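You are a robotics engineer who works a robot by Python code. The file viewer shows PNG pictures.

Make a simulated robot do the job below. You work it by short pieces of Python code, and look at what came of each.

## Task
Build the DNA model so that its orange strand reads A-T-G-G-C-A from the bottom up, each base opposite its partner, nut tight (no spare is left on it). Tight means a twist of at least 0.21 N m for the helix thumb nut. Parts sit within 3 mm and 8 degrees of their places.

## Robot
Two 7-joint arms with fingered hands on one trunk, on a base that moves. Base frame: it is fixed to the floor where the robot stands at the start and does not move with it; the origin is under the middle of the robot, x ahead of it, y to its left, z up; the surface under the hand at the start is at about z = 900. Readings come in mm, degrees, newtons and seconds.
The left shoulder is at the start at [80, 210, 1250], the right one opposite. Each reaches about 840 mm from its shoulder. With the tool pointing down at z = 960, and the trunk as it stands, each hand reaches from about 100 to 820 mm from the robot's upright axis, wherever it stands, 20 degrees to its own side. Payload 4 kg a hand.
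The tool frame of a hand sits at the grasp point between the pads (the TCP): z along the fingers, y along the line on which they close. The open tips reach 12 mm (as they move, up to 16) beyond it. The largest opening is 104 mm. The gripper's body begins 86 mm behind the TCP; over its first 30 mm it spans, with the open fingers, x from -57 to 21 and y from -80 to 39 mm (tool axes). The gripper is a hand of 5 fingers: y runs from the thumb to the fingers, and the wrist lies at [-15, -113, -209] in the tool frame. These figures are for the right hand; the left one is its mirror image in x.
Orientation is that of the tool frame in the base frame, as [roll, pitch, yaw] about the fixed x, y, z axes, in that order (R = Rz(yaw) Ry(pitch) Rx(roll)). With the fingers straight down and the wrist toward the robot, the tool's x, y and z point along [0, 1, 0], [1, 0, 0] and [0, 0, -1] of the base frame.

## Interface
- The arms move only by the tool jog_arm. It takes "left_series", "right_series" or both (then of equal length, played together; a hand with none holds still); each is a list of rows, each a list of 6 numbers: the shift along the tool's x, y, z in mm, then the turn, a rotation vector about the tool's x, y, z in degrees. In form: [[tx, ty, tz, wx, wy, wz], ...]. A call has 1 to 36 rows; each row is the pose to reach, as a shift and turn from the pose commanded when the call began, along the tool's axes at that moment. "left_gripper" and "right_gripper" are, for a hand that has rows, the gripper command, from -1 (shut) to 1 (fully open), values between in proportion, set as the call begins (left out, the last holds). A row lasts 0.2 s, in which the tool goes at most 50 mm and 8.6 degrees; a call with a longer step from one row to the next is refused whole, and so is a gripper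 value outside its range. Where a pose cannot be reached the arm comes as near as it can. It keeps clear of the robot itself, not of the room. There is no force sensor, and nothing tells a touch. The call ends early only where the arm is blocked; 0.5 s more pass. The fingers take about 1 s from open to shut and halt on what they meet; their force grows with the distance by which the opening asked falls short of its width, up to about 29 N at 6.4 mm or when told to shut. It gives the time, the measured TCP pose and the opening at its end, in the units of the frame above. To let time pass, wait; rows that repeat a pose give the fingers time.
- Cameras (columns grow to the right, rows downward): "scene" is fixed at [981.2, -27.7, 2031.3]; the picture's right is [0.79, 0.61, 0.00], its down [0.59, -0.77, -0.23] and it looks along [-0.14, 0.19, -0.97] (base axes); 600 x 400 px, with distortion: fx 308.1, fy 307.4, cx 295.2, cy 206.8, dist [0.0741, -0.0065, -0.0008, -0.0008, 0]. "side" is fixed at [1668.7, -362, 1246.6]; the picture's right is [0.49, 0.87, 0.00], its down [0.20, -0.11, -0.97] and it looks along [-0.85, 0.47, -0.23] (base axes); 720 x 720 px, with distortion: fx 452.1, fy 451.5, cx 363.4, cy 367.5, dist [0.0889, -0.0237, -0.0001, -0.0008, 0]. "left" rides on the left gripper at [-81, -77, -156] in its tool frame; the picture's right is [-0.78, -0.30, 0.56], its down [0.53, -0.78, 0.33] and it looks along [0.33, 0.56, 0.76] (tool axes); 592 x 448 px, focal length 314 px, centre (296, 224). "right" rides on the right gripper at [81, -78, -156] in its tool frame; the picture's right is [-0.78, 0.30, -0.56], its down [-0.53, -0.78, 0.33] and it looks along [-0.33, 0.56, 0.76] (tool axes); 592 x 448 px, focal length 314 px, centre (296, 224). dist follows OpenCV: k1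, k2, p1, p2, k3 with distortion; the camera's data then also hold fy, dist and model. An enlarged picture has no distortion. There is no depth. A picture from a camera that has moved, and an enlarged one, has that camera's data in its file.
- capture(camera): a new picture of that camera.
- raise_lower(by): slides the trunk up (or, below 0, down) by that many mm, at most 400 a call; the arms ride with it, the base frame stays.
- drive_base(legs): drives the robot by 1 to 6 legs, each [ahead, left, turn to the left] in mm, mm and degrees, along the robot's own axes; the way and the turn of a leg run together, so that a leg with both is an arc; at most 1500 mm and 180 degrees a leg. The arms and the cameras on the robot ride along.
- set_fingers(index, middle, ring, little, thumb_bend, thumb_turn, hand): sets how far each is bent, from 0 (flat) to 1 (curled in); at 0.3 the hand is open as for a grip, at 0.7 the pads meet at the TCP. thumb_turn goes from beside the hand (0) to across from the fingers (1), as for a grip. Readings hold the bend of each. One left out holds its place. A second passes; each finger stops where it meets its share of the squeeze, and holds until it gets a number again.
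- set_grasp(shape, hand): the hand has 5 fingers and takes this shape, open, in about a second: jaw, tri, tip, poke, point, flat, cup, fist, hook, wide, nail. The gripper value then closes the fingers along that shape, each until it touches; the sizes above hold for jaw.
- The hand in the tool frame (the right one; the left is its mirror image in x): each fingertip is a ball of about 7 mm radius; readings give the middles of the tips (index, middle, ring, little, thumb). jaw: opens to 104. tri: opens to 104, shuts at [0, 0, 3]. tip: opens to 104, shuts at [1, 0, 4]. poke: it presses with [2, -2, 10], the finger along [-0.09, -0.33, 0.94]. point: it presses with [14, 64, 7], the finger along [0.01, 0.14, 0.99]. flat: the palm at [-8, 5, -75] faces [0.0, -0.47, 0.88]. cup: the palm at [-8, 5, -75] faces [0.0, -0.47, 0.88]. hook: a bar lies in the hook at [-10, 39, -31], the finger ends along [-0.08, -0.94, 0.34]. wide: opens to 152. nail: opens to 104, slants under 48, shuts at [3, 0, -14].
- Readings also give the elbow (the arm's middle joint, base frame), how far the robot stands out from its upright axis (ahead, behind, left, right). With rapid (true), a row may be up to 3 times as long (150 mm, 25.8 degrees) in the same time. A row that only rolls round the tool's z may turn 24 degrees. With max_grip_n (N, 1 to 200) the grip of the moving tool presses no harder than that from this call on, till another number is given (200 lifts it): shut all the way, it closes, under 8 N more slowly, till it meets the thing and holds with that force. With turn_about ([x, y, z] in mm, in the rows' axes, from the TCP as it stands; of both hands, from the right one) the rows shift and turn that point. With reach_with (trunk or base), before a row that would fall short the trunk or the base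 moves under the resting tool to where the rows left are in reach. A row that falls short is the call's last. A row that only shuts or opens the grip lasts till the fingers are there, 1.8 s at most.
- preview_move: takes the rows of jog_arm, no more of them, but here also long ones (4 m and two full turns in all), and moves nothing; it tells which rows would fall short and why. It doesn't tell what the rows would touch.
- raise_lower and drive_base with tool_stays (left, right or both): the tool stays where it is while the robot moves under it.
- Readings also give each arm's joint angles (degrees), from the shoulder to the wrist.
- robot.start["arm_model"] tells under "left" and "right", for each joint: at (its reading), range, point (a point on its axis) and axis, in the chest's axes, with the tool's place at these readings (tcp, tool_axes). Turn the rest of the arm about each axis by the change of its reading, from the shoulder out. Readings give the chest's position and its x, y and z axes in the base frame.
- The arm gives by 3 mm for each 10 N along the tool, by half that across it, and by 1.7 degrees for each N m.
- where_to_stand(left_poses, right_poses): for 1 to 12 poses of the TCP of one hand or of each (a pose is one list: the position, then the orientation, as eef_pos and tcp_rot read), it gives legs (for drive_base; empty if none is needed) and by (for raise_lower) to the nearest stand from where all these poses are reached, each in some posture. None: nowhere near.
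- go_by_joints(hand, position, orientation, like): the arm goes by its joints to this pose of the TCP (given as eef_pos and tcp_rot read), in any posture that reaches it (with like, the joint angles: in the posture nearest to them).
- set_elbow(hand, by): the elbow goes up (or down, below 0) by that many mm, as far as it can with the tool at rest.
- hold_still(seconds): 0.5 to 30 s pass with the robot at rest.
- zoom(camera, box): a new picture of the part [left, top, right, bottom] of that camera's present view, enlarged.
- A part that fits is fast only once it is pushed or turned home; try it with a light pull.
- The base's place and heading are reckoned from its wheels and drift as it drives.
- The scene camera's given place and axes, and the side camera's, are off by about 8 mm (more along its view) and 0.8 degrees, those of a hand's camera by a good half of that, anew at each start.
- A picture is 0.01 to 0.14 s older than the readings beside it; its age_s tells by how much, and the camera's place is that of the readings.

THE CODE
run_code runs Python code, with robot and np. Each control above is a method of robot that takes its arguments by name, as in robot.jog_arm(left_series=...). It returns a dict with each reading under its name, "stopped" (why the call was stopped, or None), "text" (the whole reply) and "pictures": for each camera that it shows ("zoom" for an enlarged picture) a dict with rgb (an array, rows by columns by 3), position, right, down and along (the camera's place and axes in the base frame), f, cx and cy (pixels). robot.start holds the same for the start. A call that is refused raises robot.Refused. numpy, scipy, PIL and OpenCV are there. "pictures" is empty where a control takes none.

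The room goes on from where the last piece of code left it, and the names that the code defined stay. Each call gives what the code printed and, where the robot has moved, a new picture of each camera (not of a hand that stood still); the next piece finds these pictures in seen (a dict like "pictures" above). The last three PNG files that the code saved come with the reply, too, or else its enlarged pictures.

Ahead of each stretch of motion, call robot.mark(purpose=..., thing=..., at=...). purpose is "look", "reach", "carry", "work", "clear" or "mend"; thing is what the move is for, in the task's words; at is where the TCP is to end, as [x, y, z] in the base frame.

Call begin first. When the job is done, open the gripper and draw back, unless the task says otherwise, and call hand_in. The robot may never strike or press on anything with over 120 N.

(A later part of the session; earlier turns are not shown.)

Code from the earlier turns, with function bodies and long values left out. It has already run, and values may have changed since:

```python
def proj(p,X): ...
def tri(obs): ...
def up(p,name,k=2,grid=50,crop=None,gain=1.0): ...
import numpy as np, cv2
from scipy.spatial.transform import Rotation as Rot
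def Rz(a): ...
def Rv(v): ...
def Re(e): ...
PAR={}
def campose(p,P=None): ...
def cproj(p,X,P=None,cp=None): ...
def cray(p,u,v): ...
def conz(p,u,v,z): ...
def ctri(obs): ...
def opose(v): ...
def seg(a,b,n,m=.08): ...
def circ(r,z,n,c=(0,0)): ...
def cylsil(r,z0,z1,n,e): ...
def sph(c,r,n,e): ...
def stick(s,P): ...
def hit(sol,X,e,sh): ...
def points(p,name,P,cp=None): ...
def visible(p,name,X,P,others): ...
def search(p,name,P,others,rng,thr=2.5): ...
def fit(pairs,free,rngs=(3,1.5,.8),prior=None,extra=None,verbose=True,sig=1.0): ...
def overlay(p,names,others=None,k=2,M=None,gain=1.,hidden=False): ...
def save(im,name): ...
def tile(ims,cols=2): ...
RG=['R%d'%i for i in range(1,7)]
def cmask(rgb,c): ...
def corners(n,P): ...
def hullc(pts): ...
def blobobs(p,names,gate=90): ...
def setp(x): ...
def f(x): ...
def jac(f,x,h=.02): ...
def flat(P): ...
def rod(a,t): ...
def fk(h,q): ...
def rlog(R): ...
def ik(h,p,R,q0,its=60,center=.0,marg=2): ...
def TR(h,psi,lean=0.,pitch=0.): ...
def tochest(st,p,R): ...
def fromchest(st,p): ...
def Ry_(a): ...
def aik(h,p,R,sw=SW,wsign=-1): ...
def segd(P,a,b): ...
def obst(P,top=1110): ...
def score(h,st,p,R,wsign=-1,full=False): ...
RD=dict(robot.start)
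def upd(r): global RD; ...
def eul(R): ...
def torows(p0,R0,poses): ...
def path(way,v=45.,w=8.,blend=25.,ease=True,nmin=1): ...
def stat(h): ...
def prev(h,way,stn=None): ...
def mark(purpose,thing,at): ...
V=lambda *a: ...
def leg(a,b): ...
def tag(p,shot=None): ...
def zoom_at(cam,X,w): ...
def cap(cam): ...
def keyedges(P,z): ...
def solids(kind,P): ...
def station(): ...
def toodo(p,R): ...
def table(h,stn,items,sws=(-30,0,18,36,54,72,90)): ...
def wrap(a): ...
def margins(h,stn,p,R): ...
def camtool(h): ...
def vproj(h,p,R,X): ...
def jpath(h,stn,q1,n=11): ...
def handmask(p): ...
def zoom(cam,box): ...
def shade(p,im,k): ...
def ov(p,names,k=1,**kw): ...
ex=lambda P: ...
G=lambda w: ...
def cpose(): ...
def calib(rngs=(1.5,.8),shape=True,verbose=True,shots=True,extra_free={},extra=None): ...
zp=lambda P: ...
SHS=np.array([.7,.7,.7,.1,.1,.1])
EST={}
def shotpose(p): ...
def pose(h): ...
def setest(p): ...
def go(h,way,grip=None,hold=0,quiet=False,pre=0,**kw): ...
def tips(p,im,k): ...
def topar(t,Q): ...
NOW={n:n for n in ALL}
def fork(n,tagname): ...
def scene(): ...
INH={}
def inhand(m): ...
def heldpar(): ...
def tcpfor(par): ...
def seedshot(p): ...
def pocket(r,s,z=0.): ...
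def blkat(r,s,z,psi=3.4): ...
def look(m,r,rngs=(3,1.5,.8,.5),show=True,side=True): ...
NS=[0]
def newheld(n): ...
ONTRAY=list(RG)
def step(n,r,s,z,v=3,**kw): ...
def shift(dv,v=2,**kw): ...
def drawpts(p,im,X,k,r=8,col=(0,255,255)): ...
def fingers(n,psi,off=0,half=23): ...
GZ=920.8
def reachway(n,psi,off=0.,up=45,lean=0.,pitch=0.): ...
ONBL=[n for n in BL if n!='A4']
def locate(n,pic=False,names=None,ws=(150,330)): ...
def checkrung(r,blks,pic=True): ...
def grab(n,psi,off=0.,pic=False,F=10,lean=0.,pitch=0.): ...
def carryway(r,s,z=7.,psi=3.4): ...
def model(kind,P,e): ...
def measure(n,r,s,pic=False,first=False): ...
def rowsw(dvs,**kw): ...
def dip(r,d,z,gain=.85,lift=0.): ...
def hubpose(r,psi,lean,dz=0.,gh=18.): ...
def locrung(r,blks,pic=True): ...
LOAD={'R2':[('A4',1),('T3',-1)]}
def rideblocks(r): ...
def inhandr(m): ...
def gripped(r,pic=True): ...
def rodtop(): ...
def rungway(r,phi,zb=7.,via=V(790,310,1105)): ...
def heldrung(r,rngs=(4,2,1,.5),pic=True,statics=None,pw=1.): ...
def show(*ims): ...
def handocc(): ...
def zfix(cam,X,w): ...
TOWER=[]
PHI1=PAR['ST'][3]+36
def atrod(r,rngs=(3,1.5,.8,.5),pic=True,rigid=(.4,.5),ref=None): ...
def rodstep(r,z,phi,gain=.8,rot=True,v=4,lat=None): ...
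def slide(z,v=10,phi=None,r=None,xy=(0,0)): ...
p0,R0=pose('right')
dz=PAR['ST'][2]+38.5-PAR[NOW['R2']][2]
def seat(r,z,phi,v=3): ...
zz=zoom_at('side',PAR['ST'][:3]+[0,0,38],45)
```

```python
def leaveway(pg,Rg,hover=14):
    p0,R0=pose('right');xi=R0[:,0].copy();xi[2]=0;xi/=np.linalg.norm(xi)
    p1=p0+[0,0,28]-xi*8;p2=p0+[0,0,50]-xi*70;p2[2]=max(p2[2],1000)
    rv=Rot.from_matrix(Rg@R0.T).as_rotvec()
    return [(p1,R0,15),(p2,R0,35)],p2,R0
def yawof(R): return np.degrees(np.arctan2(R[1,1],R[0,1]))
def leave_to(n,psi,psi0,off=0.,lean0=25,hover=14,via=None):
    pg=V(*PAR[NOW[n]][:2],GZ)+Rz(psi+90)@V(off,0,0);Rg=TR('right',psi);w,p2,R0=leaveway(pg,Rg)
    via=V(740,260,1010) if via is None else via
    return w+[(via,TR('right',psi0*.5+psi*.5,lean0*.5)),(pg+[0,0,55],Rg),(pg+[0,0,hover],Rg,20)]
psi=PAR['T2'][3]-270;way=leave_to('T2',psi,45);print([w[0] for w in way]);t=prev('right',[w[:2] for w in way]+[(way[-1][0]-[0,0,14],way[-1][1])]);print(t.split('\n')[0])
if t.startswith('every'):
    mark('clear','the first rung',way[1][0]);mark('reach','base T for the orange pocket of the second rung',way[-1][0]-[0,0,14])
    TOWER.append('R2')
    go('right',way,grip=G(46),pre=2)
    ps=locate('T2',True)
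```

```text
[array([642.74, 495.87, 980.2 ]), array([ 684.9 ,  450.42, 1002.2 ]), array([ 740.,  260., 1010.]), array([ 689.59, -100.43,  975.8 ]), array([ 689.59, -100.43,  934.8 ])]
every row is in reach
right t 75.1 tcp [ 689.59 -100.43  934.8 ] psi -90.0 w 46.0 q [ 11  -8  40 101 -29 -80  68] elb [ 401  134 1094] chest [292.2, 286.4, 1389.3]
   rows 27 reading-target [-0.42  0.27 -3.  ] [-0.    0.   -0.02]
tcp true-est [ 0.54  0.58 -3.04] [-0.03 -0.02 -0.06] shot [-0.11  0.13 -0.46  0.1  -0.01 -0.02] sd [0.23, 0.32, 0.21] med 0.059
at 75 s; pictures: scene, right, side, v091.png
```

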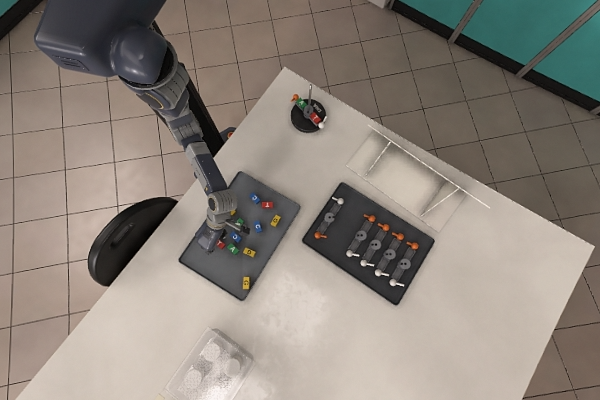

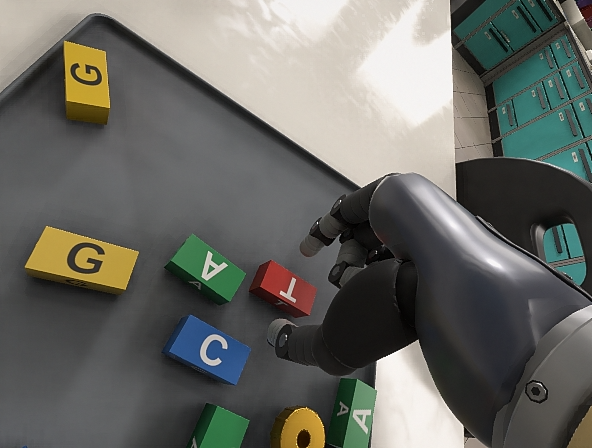

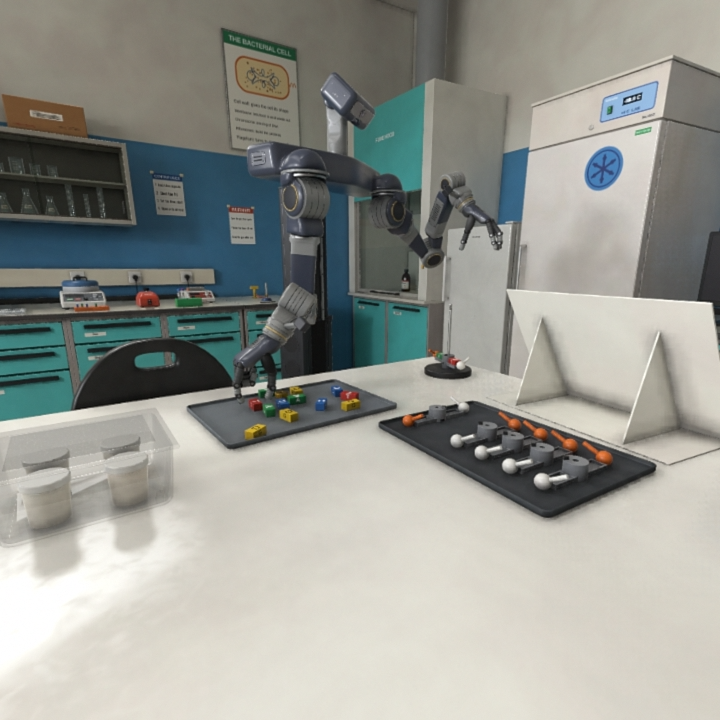

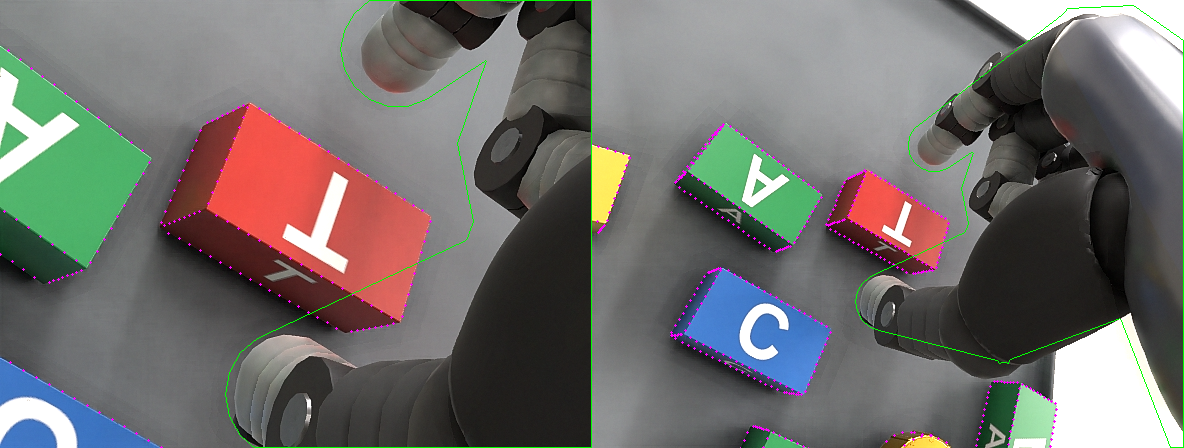

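```python
def checktower(pic=True,rs=None):
    ST=NOW['ST'];SB=PAR[ST][:3];rs=rs or TOWER[-1:];ms=[];bs=[]
    for r in rs:
        NS[0]+=1;ms.append(fork(r,'t%d'%NS[0]));bs+=rideblocks(r)
    X=SB+[0,0,30+13*len(TOWER)];fx=[zfix('side',X,110),zfix('scene',X,90)];oc=[ST]+[NOW[q] for q in TOWER]+[NOW[n] for q in TOWER for n,_ in LOAD[q]]
    PAR['STx']=PAR[ST].copy();fit([(p,['STx'],oc[1:]) for p in fx],{'STx':[0,1]},rngs=(2,1,.6),verbose=False);print('stand',(PAR['STx']-PAR[ST])[:2])
    fit([(p,ms+bs,oc) for p in fx],{m:list(range(6)) for m in ms+bs},rngs=(2,1,.6),prior={**{m:(np.array([*SB[:2],*PAR[m][2:4],0,0]),V(.3,.3,2,3,1,1)) for m in ms},**{b:(PAR[b].copy(),V(1.5,1.5,1.5,3,3,3)) for b in bs}},verbose=False)
    for r,m in zip(rs,ms):
        print(r,'off',PAR[m][:3]-SB,'yaw %.1f'%(PAR[m][3]%360),PAR[m][4:],[(n,((PAR[NOW[n]][:3]-pocket(r,s))@Rz(PAR[m][3])).round(1)) for n,s in LOAD[r]])
    if pic: show(overlay(fx[0],ms+bs,oc,k=1,gain=1.3)[140:580],overlay(fx[1],ms+bs,oc,k=1,gain=1.3))
checktower()
def grab(n,psi,off=0.,pic=False,F=10,lean=0.,pitch=0.,w=None):
    pg=V(*PAR[NOW[n]][:2],GZ)+Rz(psi+90)@V(off,0,0);R=TR('right',psi,lean,pitch)
    go('right',[(pg,R)],v=7,quiet=True,grip=None if w is None else G(w))
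    go('right',[],grip=-1,pre=1,max_grip_n=F,quiet=True);print('width',RD['right_width'],RD['right_fingertips'][0],RD['right_fingertips'][4])
    ONBL.remove(n);m=newheld(n);h0=PAR[m].copy()
    cap('right');pa=zoom_at('right',PAR[m][:3]+[0,0,8],130);pb=zoom('right',[0,0,592,448]);zs=zoom_at('side',PAR[m][:3]+[0,0,8],100);zc=zoom_at('scene',PAR[m][:3]+[0,0,8],80);seedshot(pa);k=pa['shot'];sd0=PAR[k].copy()
    M,SD=fit([(p,[m],scene()) for p in (pa,zs,zc)]+[(pb,[NOW[q] for q in ONBL],scene())],{m:list(range(6)),k:list(range(6))},rngs=(3,1.5,.8,.5),prior={m:(h0+[0,0,.6,0,0,0],V(1.5,1.5,.8,3,2,2)),k:(sd0,V(1,1,1,.1,.1,.1))},verbose=False)
    e0=pose('right')[0];setest(pa);print('base moved',PAR[m]-h0,'tcp',pose('right')[0]-e0);inhand(m)
    if pic: show(ov(pa,[m],others=scene(),gain=1.5),ov(zs,[m],others=scene(),gain=1.3)[136:584])
    return 13<INH['t'][2]<18.5 and abs(INH['t'][1])<3
def tocarry(n,r,s,what,z=8.):
    way=carryway(r,s,z);t=prev('right',[w[:2] for w in way]+[(way[-1][0]-[0,0,z],way[-1][1])]).split('\n')[0]
    if not t.startswith('every'): print(t);return None
    mark('carry',what,way[-1][0]-[0,0,z-.5]);go('right',way)
    return measure(n,r,s,True,first=True)[0]
if grab('T2',psi,w=32): d=tocarry('T2','R3',1,'base T into the orange pocket of the second rung')
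```

```text
stand [-0.15  0.06]
R2 off [-0.77  0.32 30.95] yaw 167.5 [-0.44  0.1 ] [('A4', array([ 0.2, -0.1,  0.4])), ('T3', array([ 1. , -0.4,  0.4]))]
width 16.7 [1.4, 12.6, 3.7] [-0.2, -16.5, 1.5]
base moved [ 0.29  0.44  0.1   0.94  1.1  -0.02] tcp [ 0.18 -0.49  0.81]
in hand [ 0.11 -0.93 15.9 ] axes [ 1.13 -0.   -1.03]
right t 81.8 tcp [1076.54  274.41  932.96] psi 2.3 w 16.6 q [  9  51  18  28 -21 -40  11] elb [ 664  211 1185] chest [292.1, 287.9, 1391.3]
   rows 19 reading-target [ 2.14  0.78 -0.96] [ 0.18  0.33 -0.16]
in hand [ 0.58 -0.95 15.74] axes [ 1.31 -0.29 -0.7 ]
tcp true-est [ 1.29  0.89 -0.65] rung moved [-0.08  0.08 -0.03] | along,across,up [ 1.24 -1.34  7.52] yaw -0.34 tilt [0.4  0.36] n 123
at 82 s; pictures: scene, right, side, v095.png, v099.png
```

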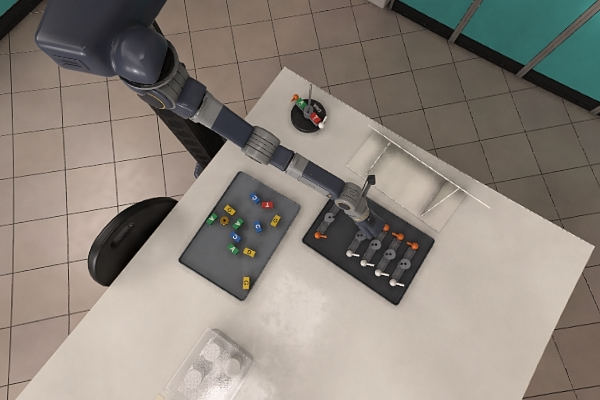

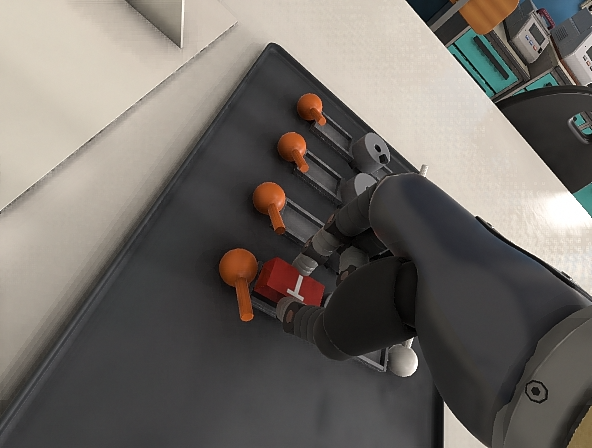

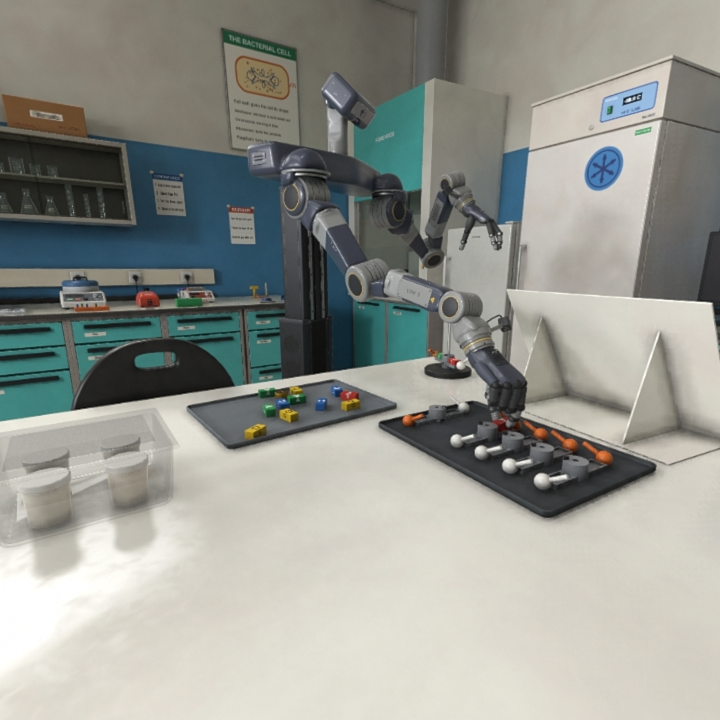

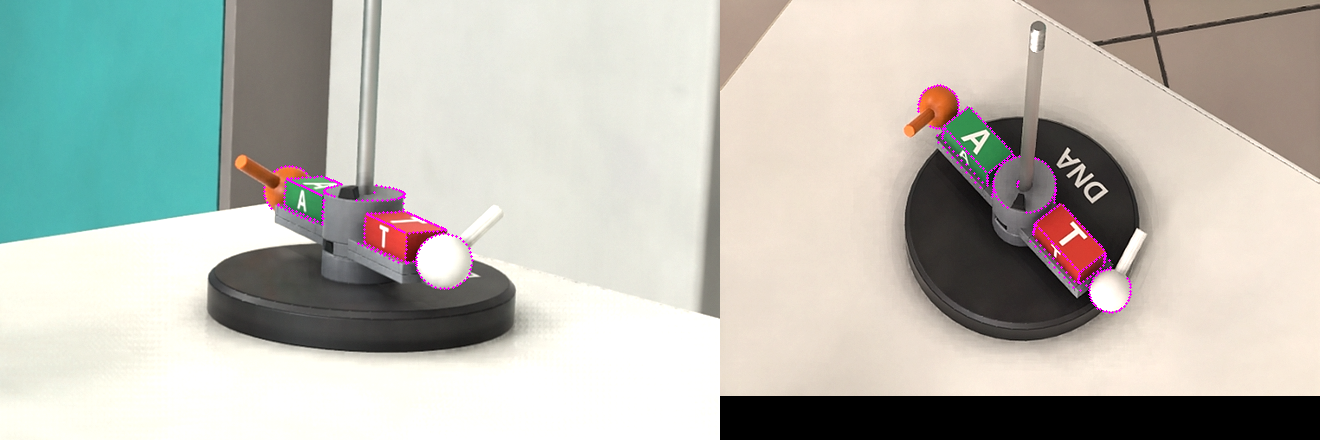

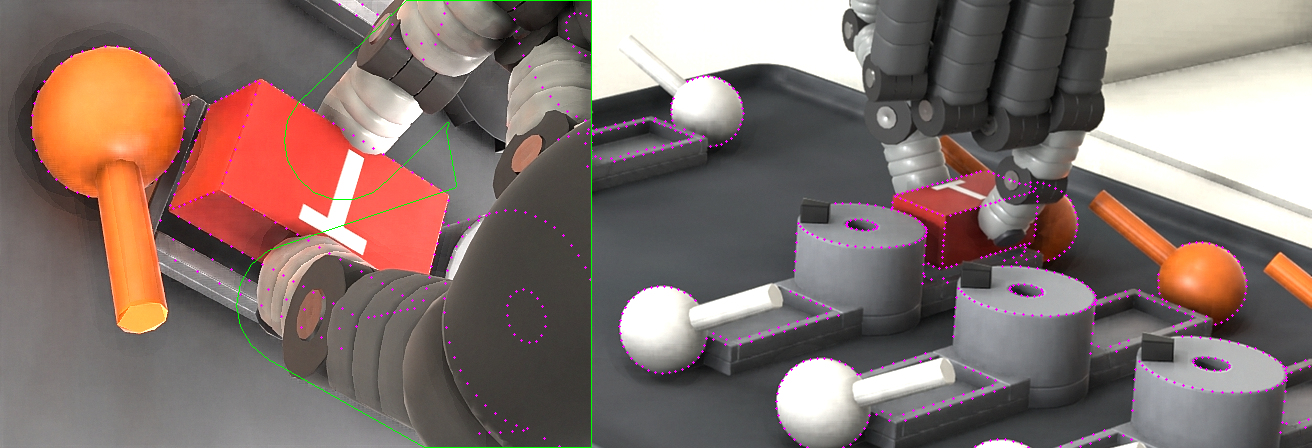

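```python
def insert(n,r,s,d,tries=3):
    for i in range(tries):
        dip(r,d,2.6 if i==0 else 2.6,gain=.7,lift=0. if d[2]>5.3 else .9)
        d,_=measure(n,r,s,i==tries-1)
        if d[2]<3.7: break
    else: return False,d
    l=Rz(PAR[NOW[r]][3])@V(-d[0]*.4,-d[1]*.4,0);dz=.2-d[2]
    if dz<-.5: rowsw([l*.5+[0,0,dz*.5],l+[0,0,dz]])
    return True,d
ok,d=insert('T2','R3',1,d);print(ok)
```

```text
cmd [-0.88 -0.92 -4.92] [9.0, 50.6, 17.5, 27.3, -20.9, -39.3, 11.5]
in hand [ 2.4  -0.67 15.54] axes [ 1.43 -6.39  1.36]
tcp true-est [-0.32  0.24 -0.01] rung moved [ 0.02  0.02 -0.01] | along,across,up [ 2.42 -0.37  2.79] yaw -2.34 tilt [6.52 0.65] n 96
cmd [-0.09 -0.98 -2.59] [9.1, 50.5, 17.5, 27.3, -20.7, -39.0, 11.3]
True
at 83 s; pictures: scene, right, side, 340_zoom.png, 341_zoom.png, 342_zoom.png
```

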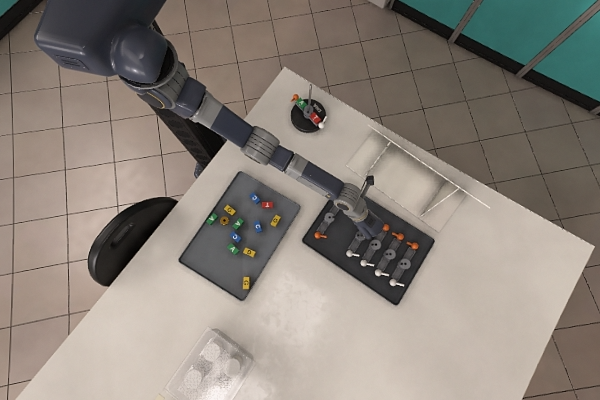

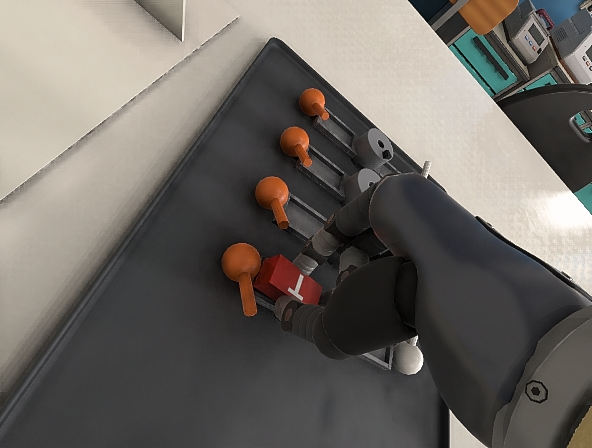

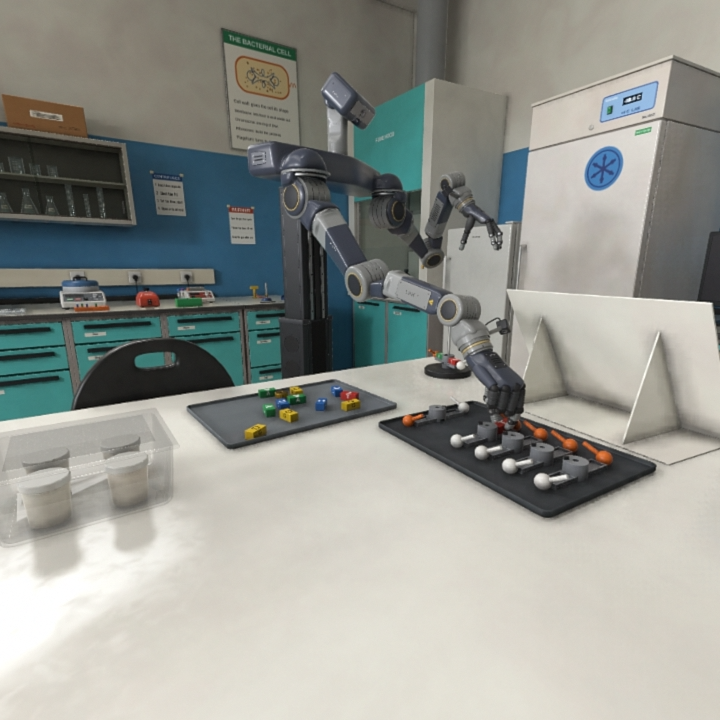

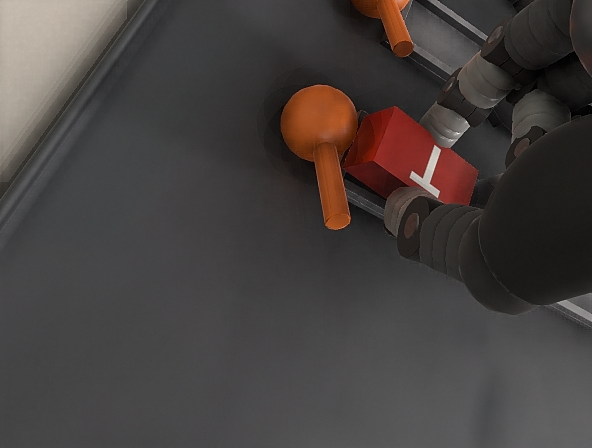

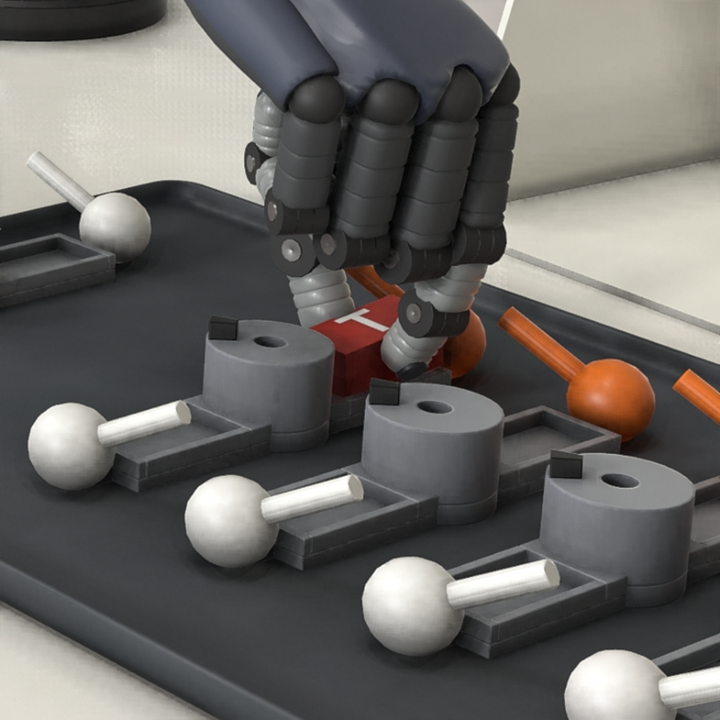

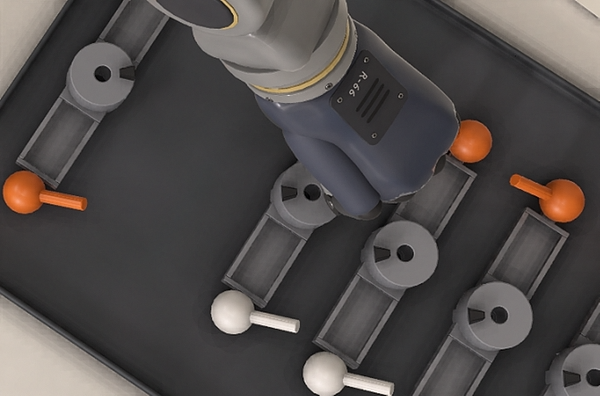

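```python
def measure(n,r,s,pic=False,first=False):
    m=newheld(n);cap('right');PAR[m]=heldpar();X=PAR[m][:3]
    pa=zoom_at('right',X+[0,0,4],150);pb=zoom_at('right',X+[30,25,0],300);pd=zoom_at('right',X+[-30,25,0],300);zs=zoom_at('side',X+[0,0,5],110)
    seedshot(pa);k=pa['shot'];sd0=PAR[k].copy();e0=pose('right')[0]
    NS[0]+=1;mr=fork(r,'m%d'%NS[0]);RGn=[NOW[q] for q in RG if q in ONTRAY];r0=PAR[mr].copy();zc=zfix('scene',r0[:3],90)
    pr=[(p,RGn,scene()) for p in (pa,pb,pd)]
    if first: fit(pr,{k:list(range(6))},rngs=(4,2,1),prior={k:(sd0,SHS*3)},verbose=False)
    fit(pr+[(zs,[mr],scene()),(zc,[mr],scene())],{k:list(range(6)),mr:[0,1,3]},rngs=(2,1,.5),prior={k:(sd0,SHS*2),mr:(r0,V(.4,.4,1,.4,1,1))},verbose=False);setest(pa)
    PAR[m]=heldpar();h0=PAR[m].copy()
    M,SD=fit([(pa,[m],scene()),(zs,[m],scene())],{m:list(range(6))},rngs=(3,2,1.2,.8,.5),prior={m:(h0,V(1.5,1.5,.7,2,5,5))},verbose=False);inhand(m)
    d=(PAR[m][:3]-pocket(r,s))@Rz(PAR[mr][3]);C=(corners(m,PAR)[::2]-pocket(r,s))@Rz(PAR[mr][3]);C=C[np.argsort(C[:,0])];d=np.append(d,C[:,2].max())
    print('tcp true-est',pose('right')[0]-e0,'rung moved',(PAR[mr]-r0)[[0,1,3]],'| along,across,up,top corner',d,'yaw %.2f'%((PAR[m][3]-PAR[mr][3]+90)%180-90),'tilt',PAR[m][4:],'n',sum(len(x['idx']) for x in M),'med',np.median(np.abs(np.concatenate([x['r']*x['mm'] for x in M]))).round(3))
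    if d[3]-d[2]>.8: print(C)
    show(ov(pa,[m,mr],others=scene(),gain=1.6),ov(zs,[m,mr],others=scene(),gain=1.3)[136:584]) if pic else None
    return d,(pa,pb,pd,zs)
d,ps=measure('T2','R3',1,True)
```

```text
in hand [ 3.02 -0.67 14.89] axes [ 1.19 -7.82  1.  ]
tcp true-est [0.04 0.28 2.11] rung moved [ 0.03 -0.04 -0.06] | along,across,up,top corner [ 2.39 -0.23  2.96  5.75] yaw -1.87 tilt [7.94 0.33] n 95 med 0.025
[[-17.69  -9.54   0.18]
 [-17.04  10.38   0.22]
 [ 21.83 -10.84   5.7 ]
 [ 22.48   9.08   5.75]]
at 83 s; pictures: v104.png
```

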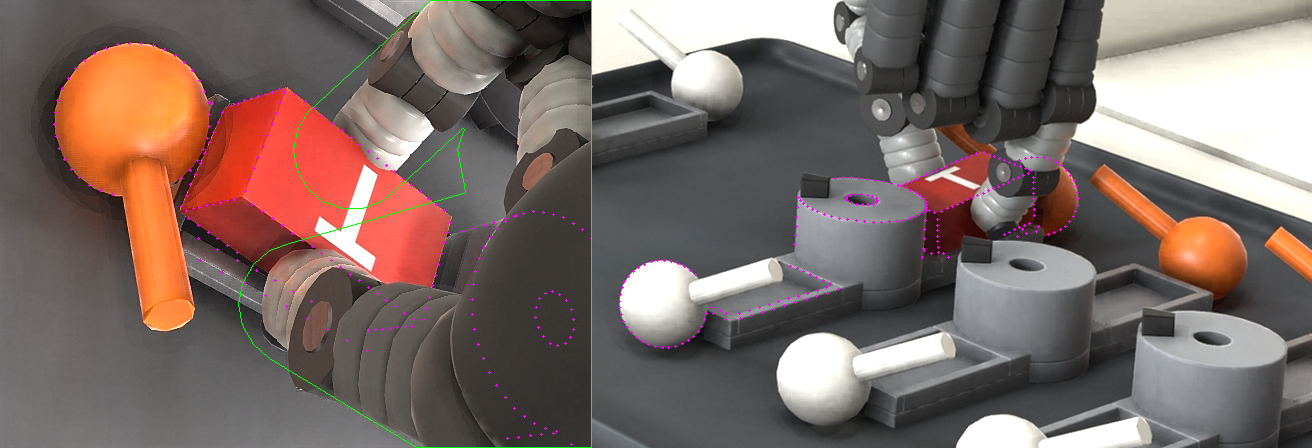

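```python
def blkpose(r,s,al,ac,up,tilt=0.,n=None):
    """TCP pose for the held base at (along, across, up) of the pocket; tilt>0 raises its +along end"""
    yaw=PAR[NOW[r]][3];Q0=opose(heldpar())[1];a=0 if Q0[:,0]@Rz(yaw)[:,0]>0 else 180
    Q=Rz(yaw)@Rv([0,-tilt,0])@Rz(a);t=pocket(r,s)+Rz(yaw)@V(al,ac,up);R=Q@INH['Q'].T;return t-R@INH['t'],R
def runposes(poses,off=V(0,0,0),**kw):
    p0,R0=pose('right');r=upd(robot.jog_arm(right_series=torows(p0-off,R0,poses),**kw));EST.update(p=poses[-1][0],R=poses[-1][1],t=RD['t']);print('cmd',poses[-1][0]-p0,np.degrees(rlog(poses[-1][1]@R0.T)),RD['right_joint angles'])
mark('mend','base T into the orange pocket of the second rung',blkpose('R3',1,0,0,.5)[0])
runposes([blkpose('R3',1,1.5,-.1,3.9,7.9),blkpose('R3',1,0,0,3.9,7.9),blkpose('R3',1,-.6,0,3.6,5),blkpose('R3',1,-.8,0,3.0,2.5),blkpose('R3',1,-.8,0,2.0,0)],off=V(0,.1,1.6))
d,ps=measure('T2','R3',1,True)
```

```text
cmd [-0.11 -1.1  -0.68] [-7.94 -0.46  1.87] [8.0, 51.8, 13.1, 24.4, -29.3, -40.0, 16.7]
in hand [ 2.93 -0.72 15.21] axes [ 1.22 -8.32  1.45]
tcp true-est [-0.4  -1.12 -1.1 ] rung moved [-0.56 -1.58  0.14] | along,across,up,top corner [-0.55 -0.2   0.6   0.72] yaw -0.50 tilt [0.27 0.19] n 77 med 0.028
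at 85 s; pictures: scene, right, side, v107.png
```

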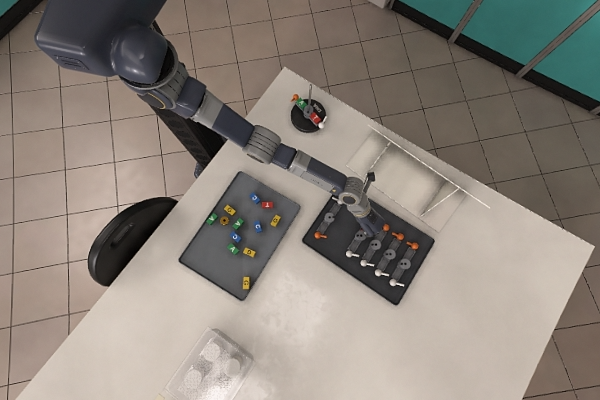

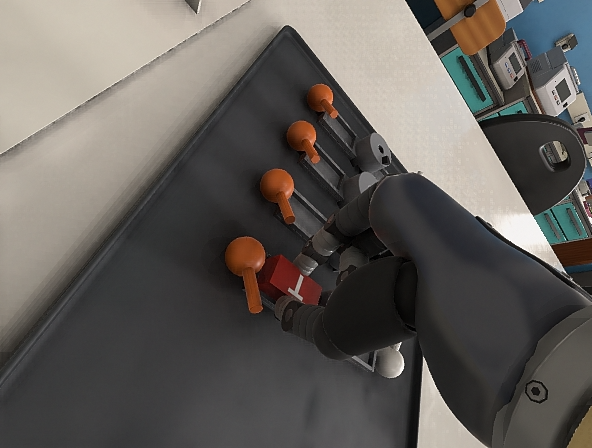

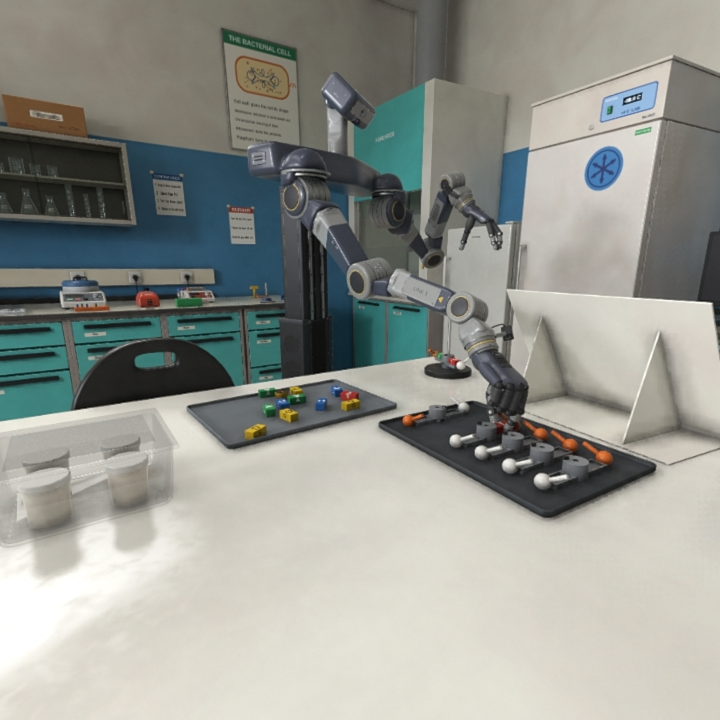

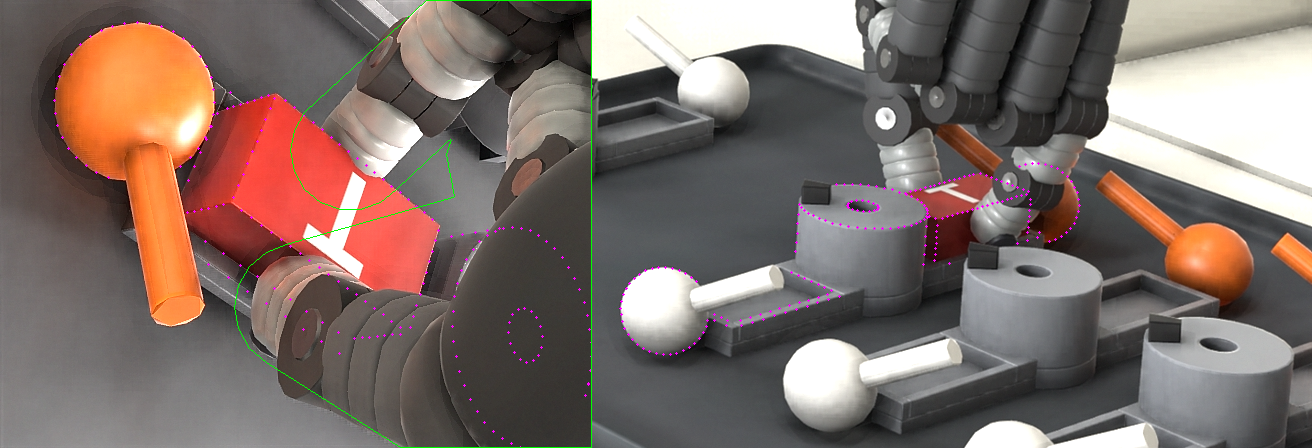

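```python
def toblock(n,psi,off,what,w=30,hover=16,lean=0.,pitch=0.,via=None):
    way=reachway(n,psi,off,lean=lean,pitch=pitch);pg,Rg=way[-1][:2]
    if via is not None: way.insert(1,via)
    t=prev('right',[x[:2] for x in way]).split('\n')[0]
    if not t.startswith('every'): print(t);return False
    mark('reach',what,pg);go('right',way[:-1]+[(pg+[0,0,hover],Rg,20)],grip=G(w),pre=2);locate(n,True);return True
def cpose_(r,s,u,w,up,ta,ro):
    """base pose over the pocket: u toward +y, w toward the robot; ta lowers the -u end, ro lowers the +w side"""
    yaw=PAR[NOW[r]][3]%180;Z=Rz(yaw);Q0=opose(heldpar())[1];a=0 if Q0[:,0]@Z[:,0]>0 else 180
    Q=Z@Rv([-ro,-ta,0])@Rz(a);t=pocket(r,s)+Z@V(u,w,up);R=Q@INH['Q'].T;return t-R@INH['t'],R
TA,RO=7.,8.
def tocarry(n,r,s,what):
    p0,R0=pose('right');INHpsi=TR('right',3.4)
    # choose the half turn of the base that keeps the hand's heading near the rung's cross line
    yaw=PAR[NOW[r]][3]%180;best=None
    for a in (0,180):
        Q=Rz(yaw)@Rv([-RO,-TA,0])@Rz(a);R=Q@INH['Q'].T;t=pocket(r,s)+Rz(yaw)@V(1.1,-.9,11.5);sc_=R[:,1]@INHpsi[:,1]
        if best is None or sc_>best[0]: best=(sc_,t-R@INH['t'],R)
    _,pt,Rt=best;way=[(p0+[0,0,50],R0,25),(pt+[0,0,42],Rt),(pt,Rt,18)];fin=blkat(r,s,0)
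    t=prev('right',[w[:2] for w in way]+[fin]).split('\n')[0]
    if not t.startswith('every'): print(t);return None
    mark('carry',what,fin[0]);go('right',way)
    return measure(n,r,s,True,first=True)[0]
def corner_in(n,r,s,gain=.75):
    m=NOW[n];Z=Rz(PAR[NOW[r]][3]%180);d=(PAR[m][:3]-pocket(r,s))@Z;e=(d[:2]-[1.1,-.9])*(1-gain)
    P=[cpose_(r,s,u+e[0],w+e[1],up,ta,ro) for u,w,up,ta,ro in ((1.1,-.9,min(d[2],9.6),TA,RO),(1.1,-.9,6.7,TA,RO),(-.8,.85,6.5,TA,RO),(-.9,.9,4.9,TA*.6,RO*.55),(-1.,.8,3.3,TA*.25,RO*.15),(-1.,.6,2.,0,0),(-.7,.4,.9,0,0))]
    runposes(P);return measure(n,r,s,True)[0]
psi=PAR['A3'][3]-270
if toblock('A3',psi,8,'base A for the white pocket of the second rung'):
    if grab('A3',psi,8,pic=True): d=tocarry('A3','R3',-1,'base A into the white pocket of the second rung')
```

```text
right t 89.8 tcp [749.86 -86.53 936.8 ] psi -96.3 w 30.4 q [ 14   8  38  91 -40 -85  71] elb [ 475  155 1090] chest [291.7, 287.2, 1389.9]
   rows 20 reading-target [ 0.76 -0.85  1.6 ] [-0.31 -0.07 -0.11]
tcp true-est [ 0.76 -1.18  0.58] [-0.13 -0.03 -0.13] shot [-0.25 -1.   -0.84  0.    0.1  -0.  ] sd [0.22, 0.37, 0.28] med 0.073
width 14.6 [-0.2, 12.7, 4.2] [-0.3, -17.4, 3.1]
base moved [ 0.09  0.82  0.12  0.54  0.07 -0.66] tcp [ 0.72  0.06 -0.36]
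in hand [-8.73 -0.68 14.69] axes [ 0.16 -0.58 -0.61]
right t 96.5 tcp [1079.25  198.77  936.07] psi 2.3 w 14.9 q [ 17  41  18  41   3 -37 -12] elb [ 636  174 1151] chest [292.9, 287.5, 1390.5]
   rows 19 reading-target [-0.95  2.22 -1.47] [0.21 0.03 0.47]
in hand [-9.06 -0.5  14.84] axes [ 0.47 -0.08 -1.28]
tcp true-est [-2.03  2.5  -1.72] rung moved [0.07 0.28 0.1 ] | along,across,up,top corner [ 3.17  0.93  9.6  13.17] yaw 0.89 tilt [ 7.06 -7.07] n 105 med 0.049
[[-16.74  10.35   6.04]
 [-16.58  -9.4    8.66]
 [ 22.92  11.27  10.54]
 [ 23.08  -8.48  13.17]]
at 96 s; pictures: scene, right, side, v108.png, v110.png, v113.png
```

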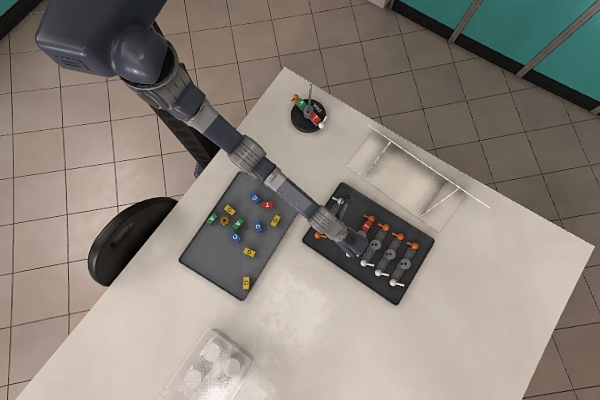

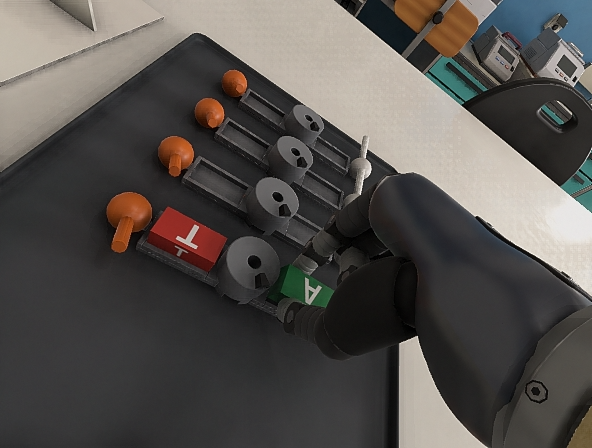

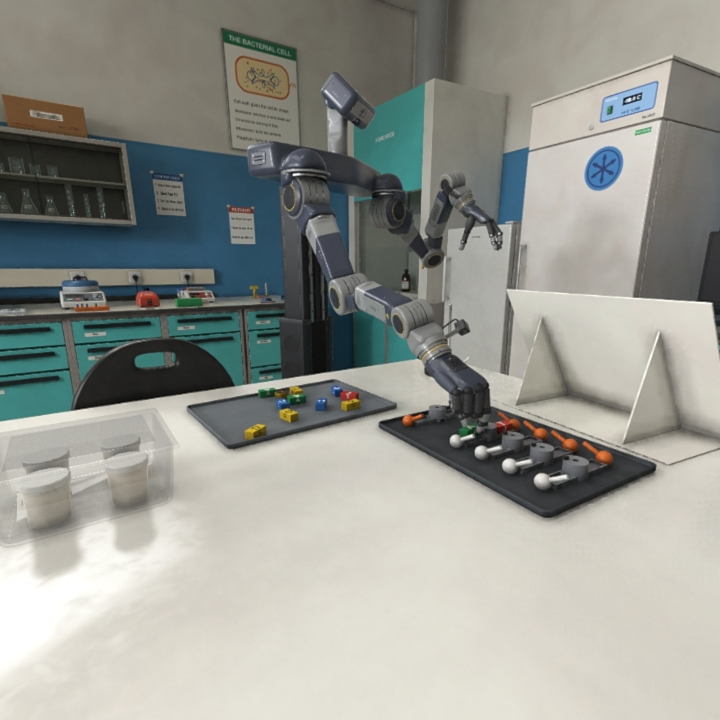

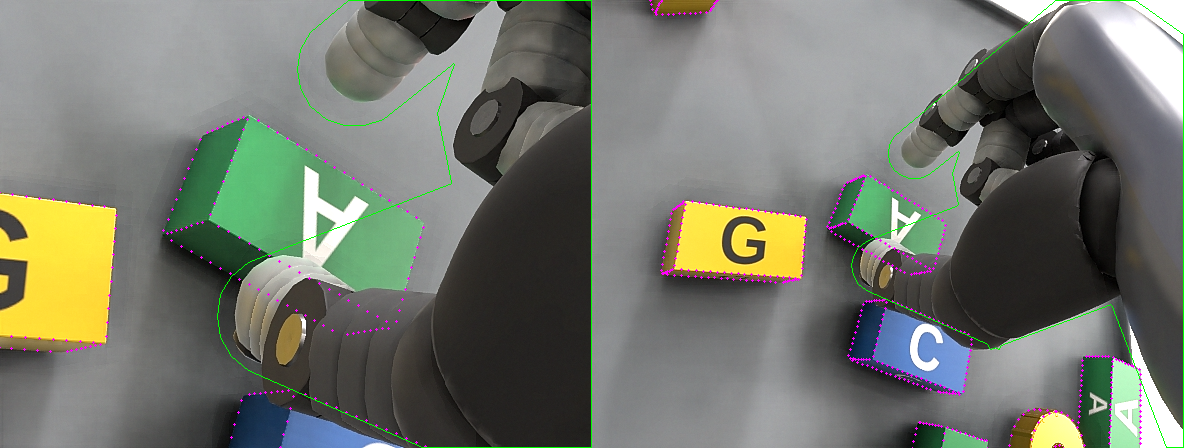

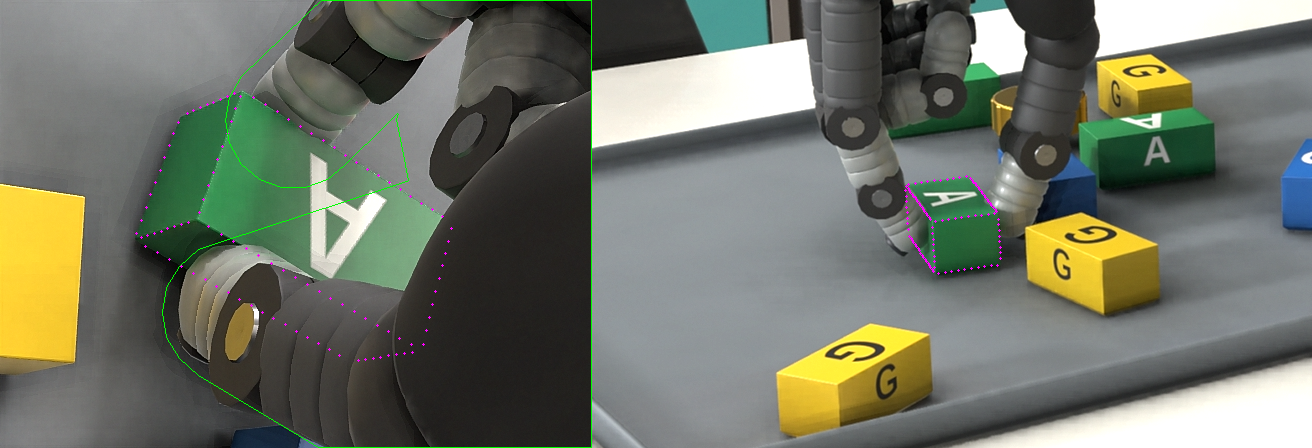

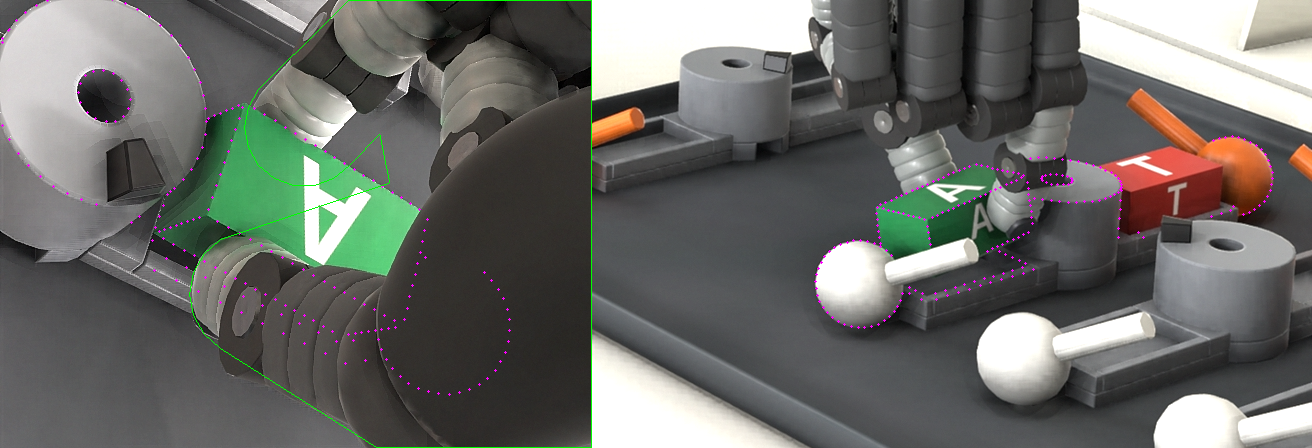

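```python
d=corner_in('A3','R3',-1,gain=.85)
```

```text
cmd [ 2.51 -1.65 -9.58] [-7.    7.12 -0.89] [17.0, 48.2, 15.8, 31.3, -11.4, -41.2, -0.8]
in hand [-8.93 -0.9  14.67] axes [ 1.7  -0.05 -0.55]
tcp true-est [-0.7   0.42  0.95] rung moved [-0.97 -0.26 -1.19] | along,across,up,top corner [ 0.42 -0.01  2.02  2.26] yaw 0.29 tilt [-0.06  1.41] n 80 med 0.085
at 98 s; pictures: scene, right, side, v116.png
```

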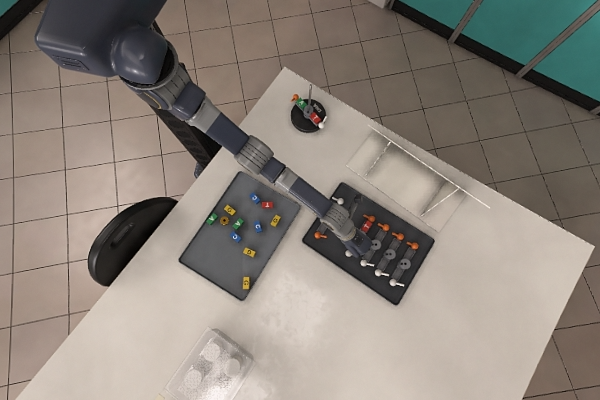

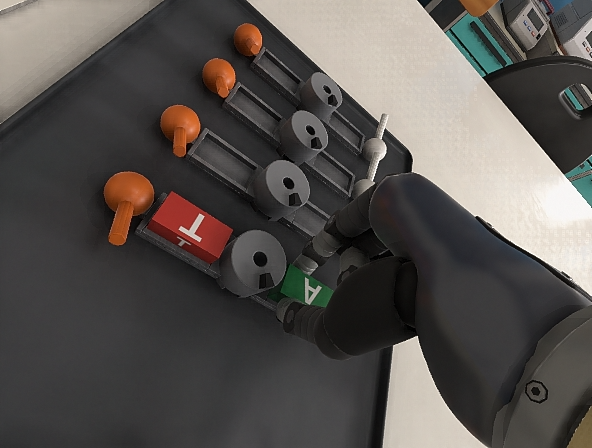

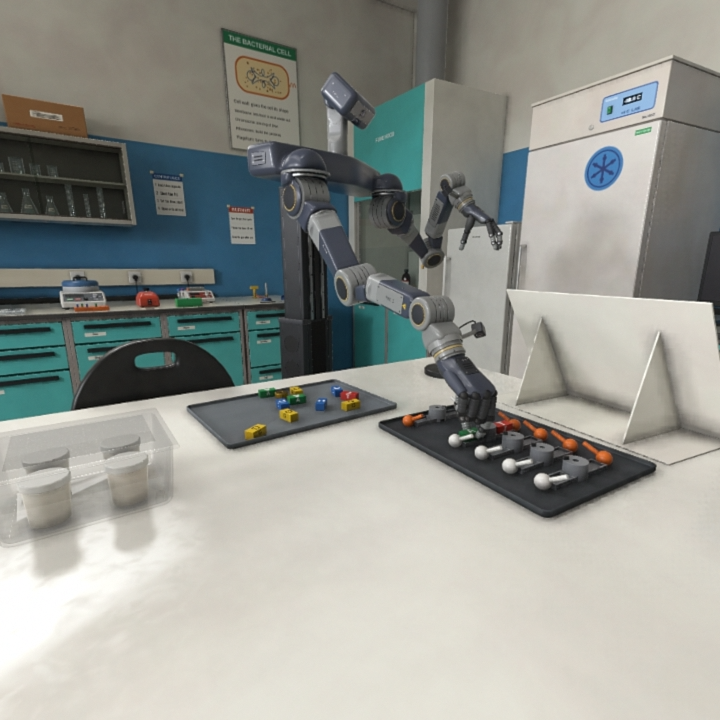

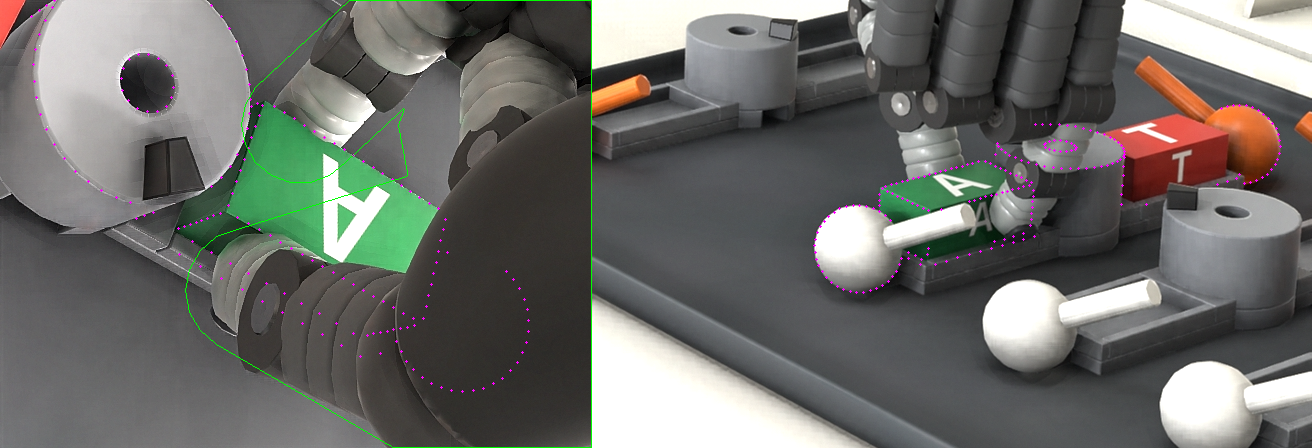

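```python
rowsw([V(0,0,-1.6)])
LOAD['R3']=[('T2',1),('A3',-1)]
def tohub(r,psi,lean,what,up=26):
    p0,R0=pose('right');ph,Rh=hubpose(r,psi,lean,20);mark('reach',what,hubpose(r,psi,lean)[0])
    go('right',[(p0+[0,0,up],R0,14),(ph+[0,0,6],Rh,30),(ph,Rh,10)],grip=G(46),pre=2)
    locrung(r,LOAD.get(r,[]))
def grabhub(r,psi,lean,F=10):
    ph,Rh=hubpose(r,psi,lean,0);go('right',[(ph,Rh)],v=9,quiet=True)
    go('right',[],grip=-1,pre=1,max_grip_n=F,quiet=True);print(RD['right_width'],RD['right_fingertips'][0],RD['right_fingertips'][4]);gripped(r)
tohub('R3',-30,25,'the second rung, by its hub')
```

```text
cmd [ 0.   0.  -1.6] [17.0, 48.0, 15.8, 31.4, -11.3, -41.0, -0.8]
right t 102.7 tcp [1076.12  230.56  946.21] psi -30.0 w 45.7 q [  8  40  26  46 -17 -39  39] elb [ 622  204 1145] chest [292.6, 287.7, 1390.5]
   rows 12 reading-target [-0.31 -0.46  1.39] [-0.01 -0.41  0.12]
tcp true-est [-0.09 -0.63  1.04] rung moved [0.09 0.46 0.22]
  T2 in pocket [-0.64  0.29  0.59] yaw -0.1 [-0.01  0.02]
  A3 in pocket [0.65 0.21 0.52] yaw -0.2 [0.39 0.2 ]
at 103 s; pictures: scene, right, side, v118.png
```

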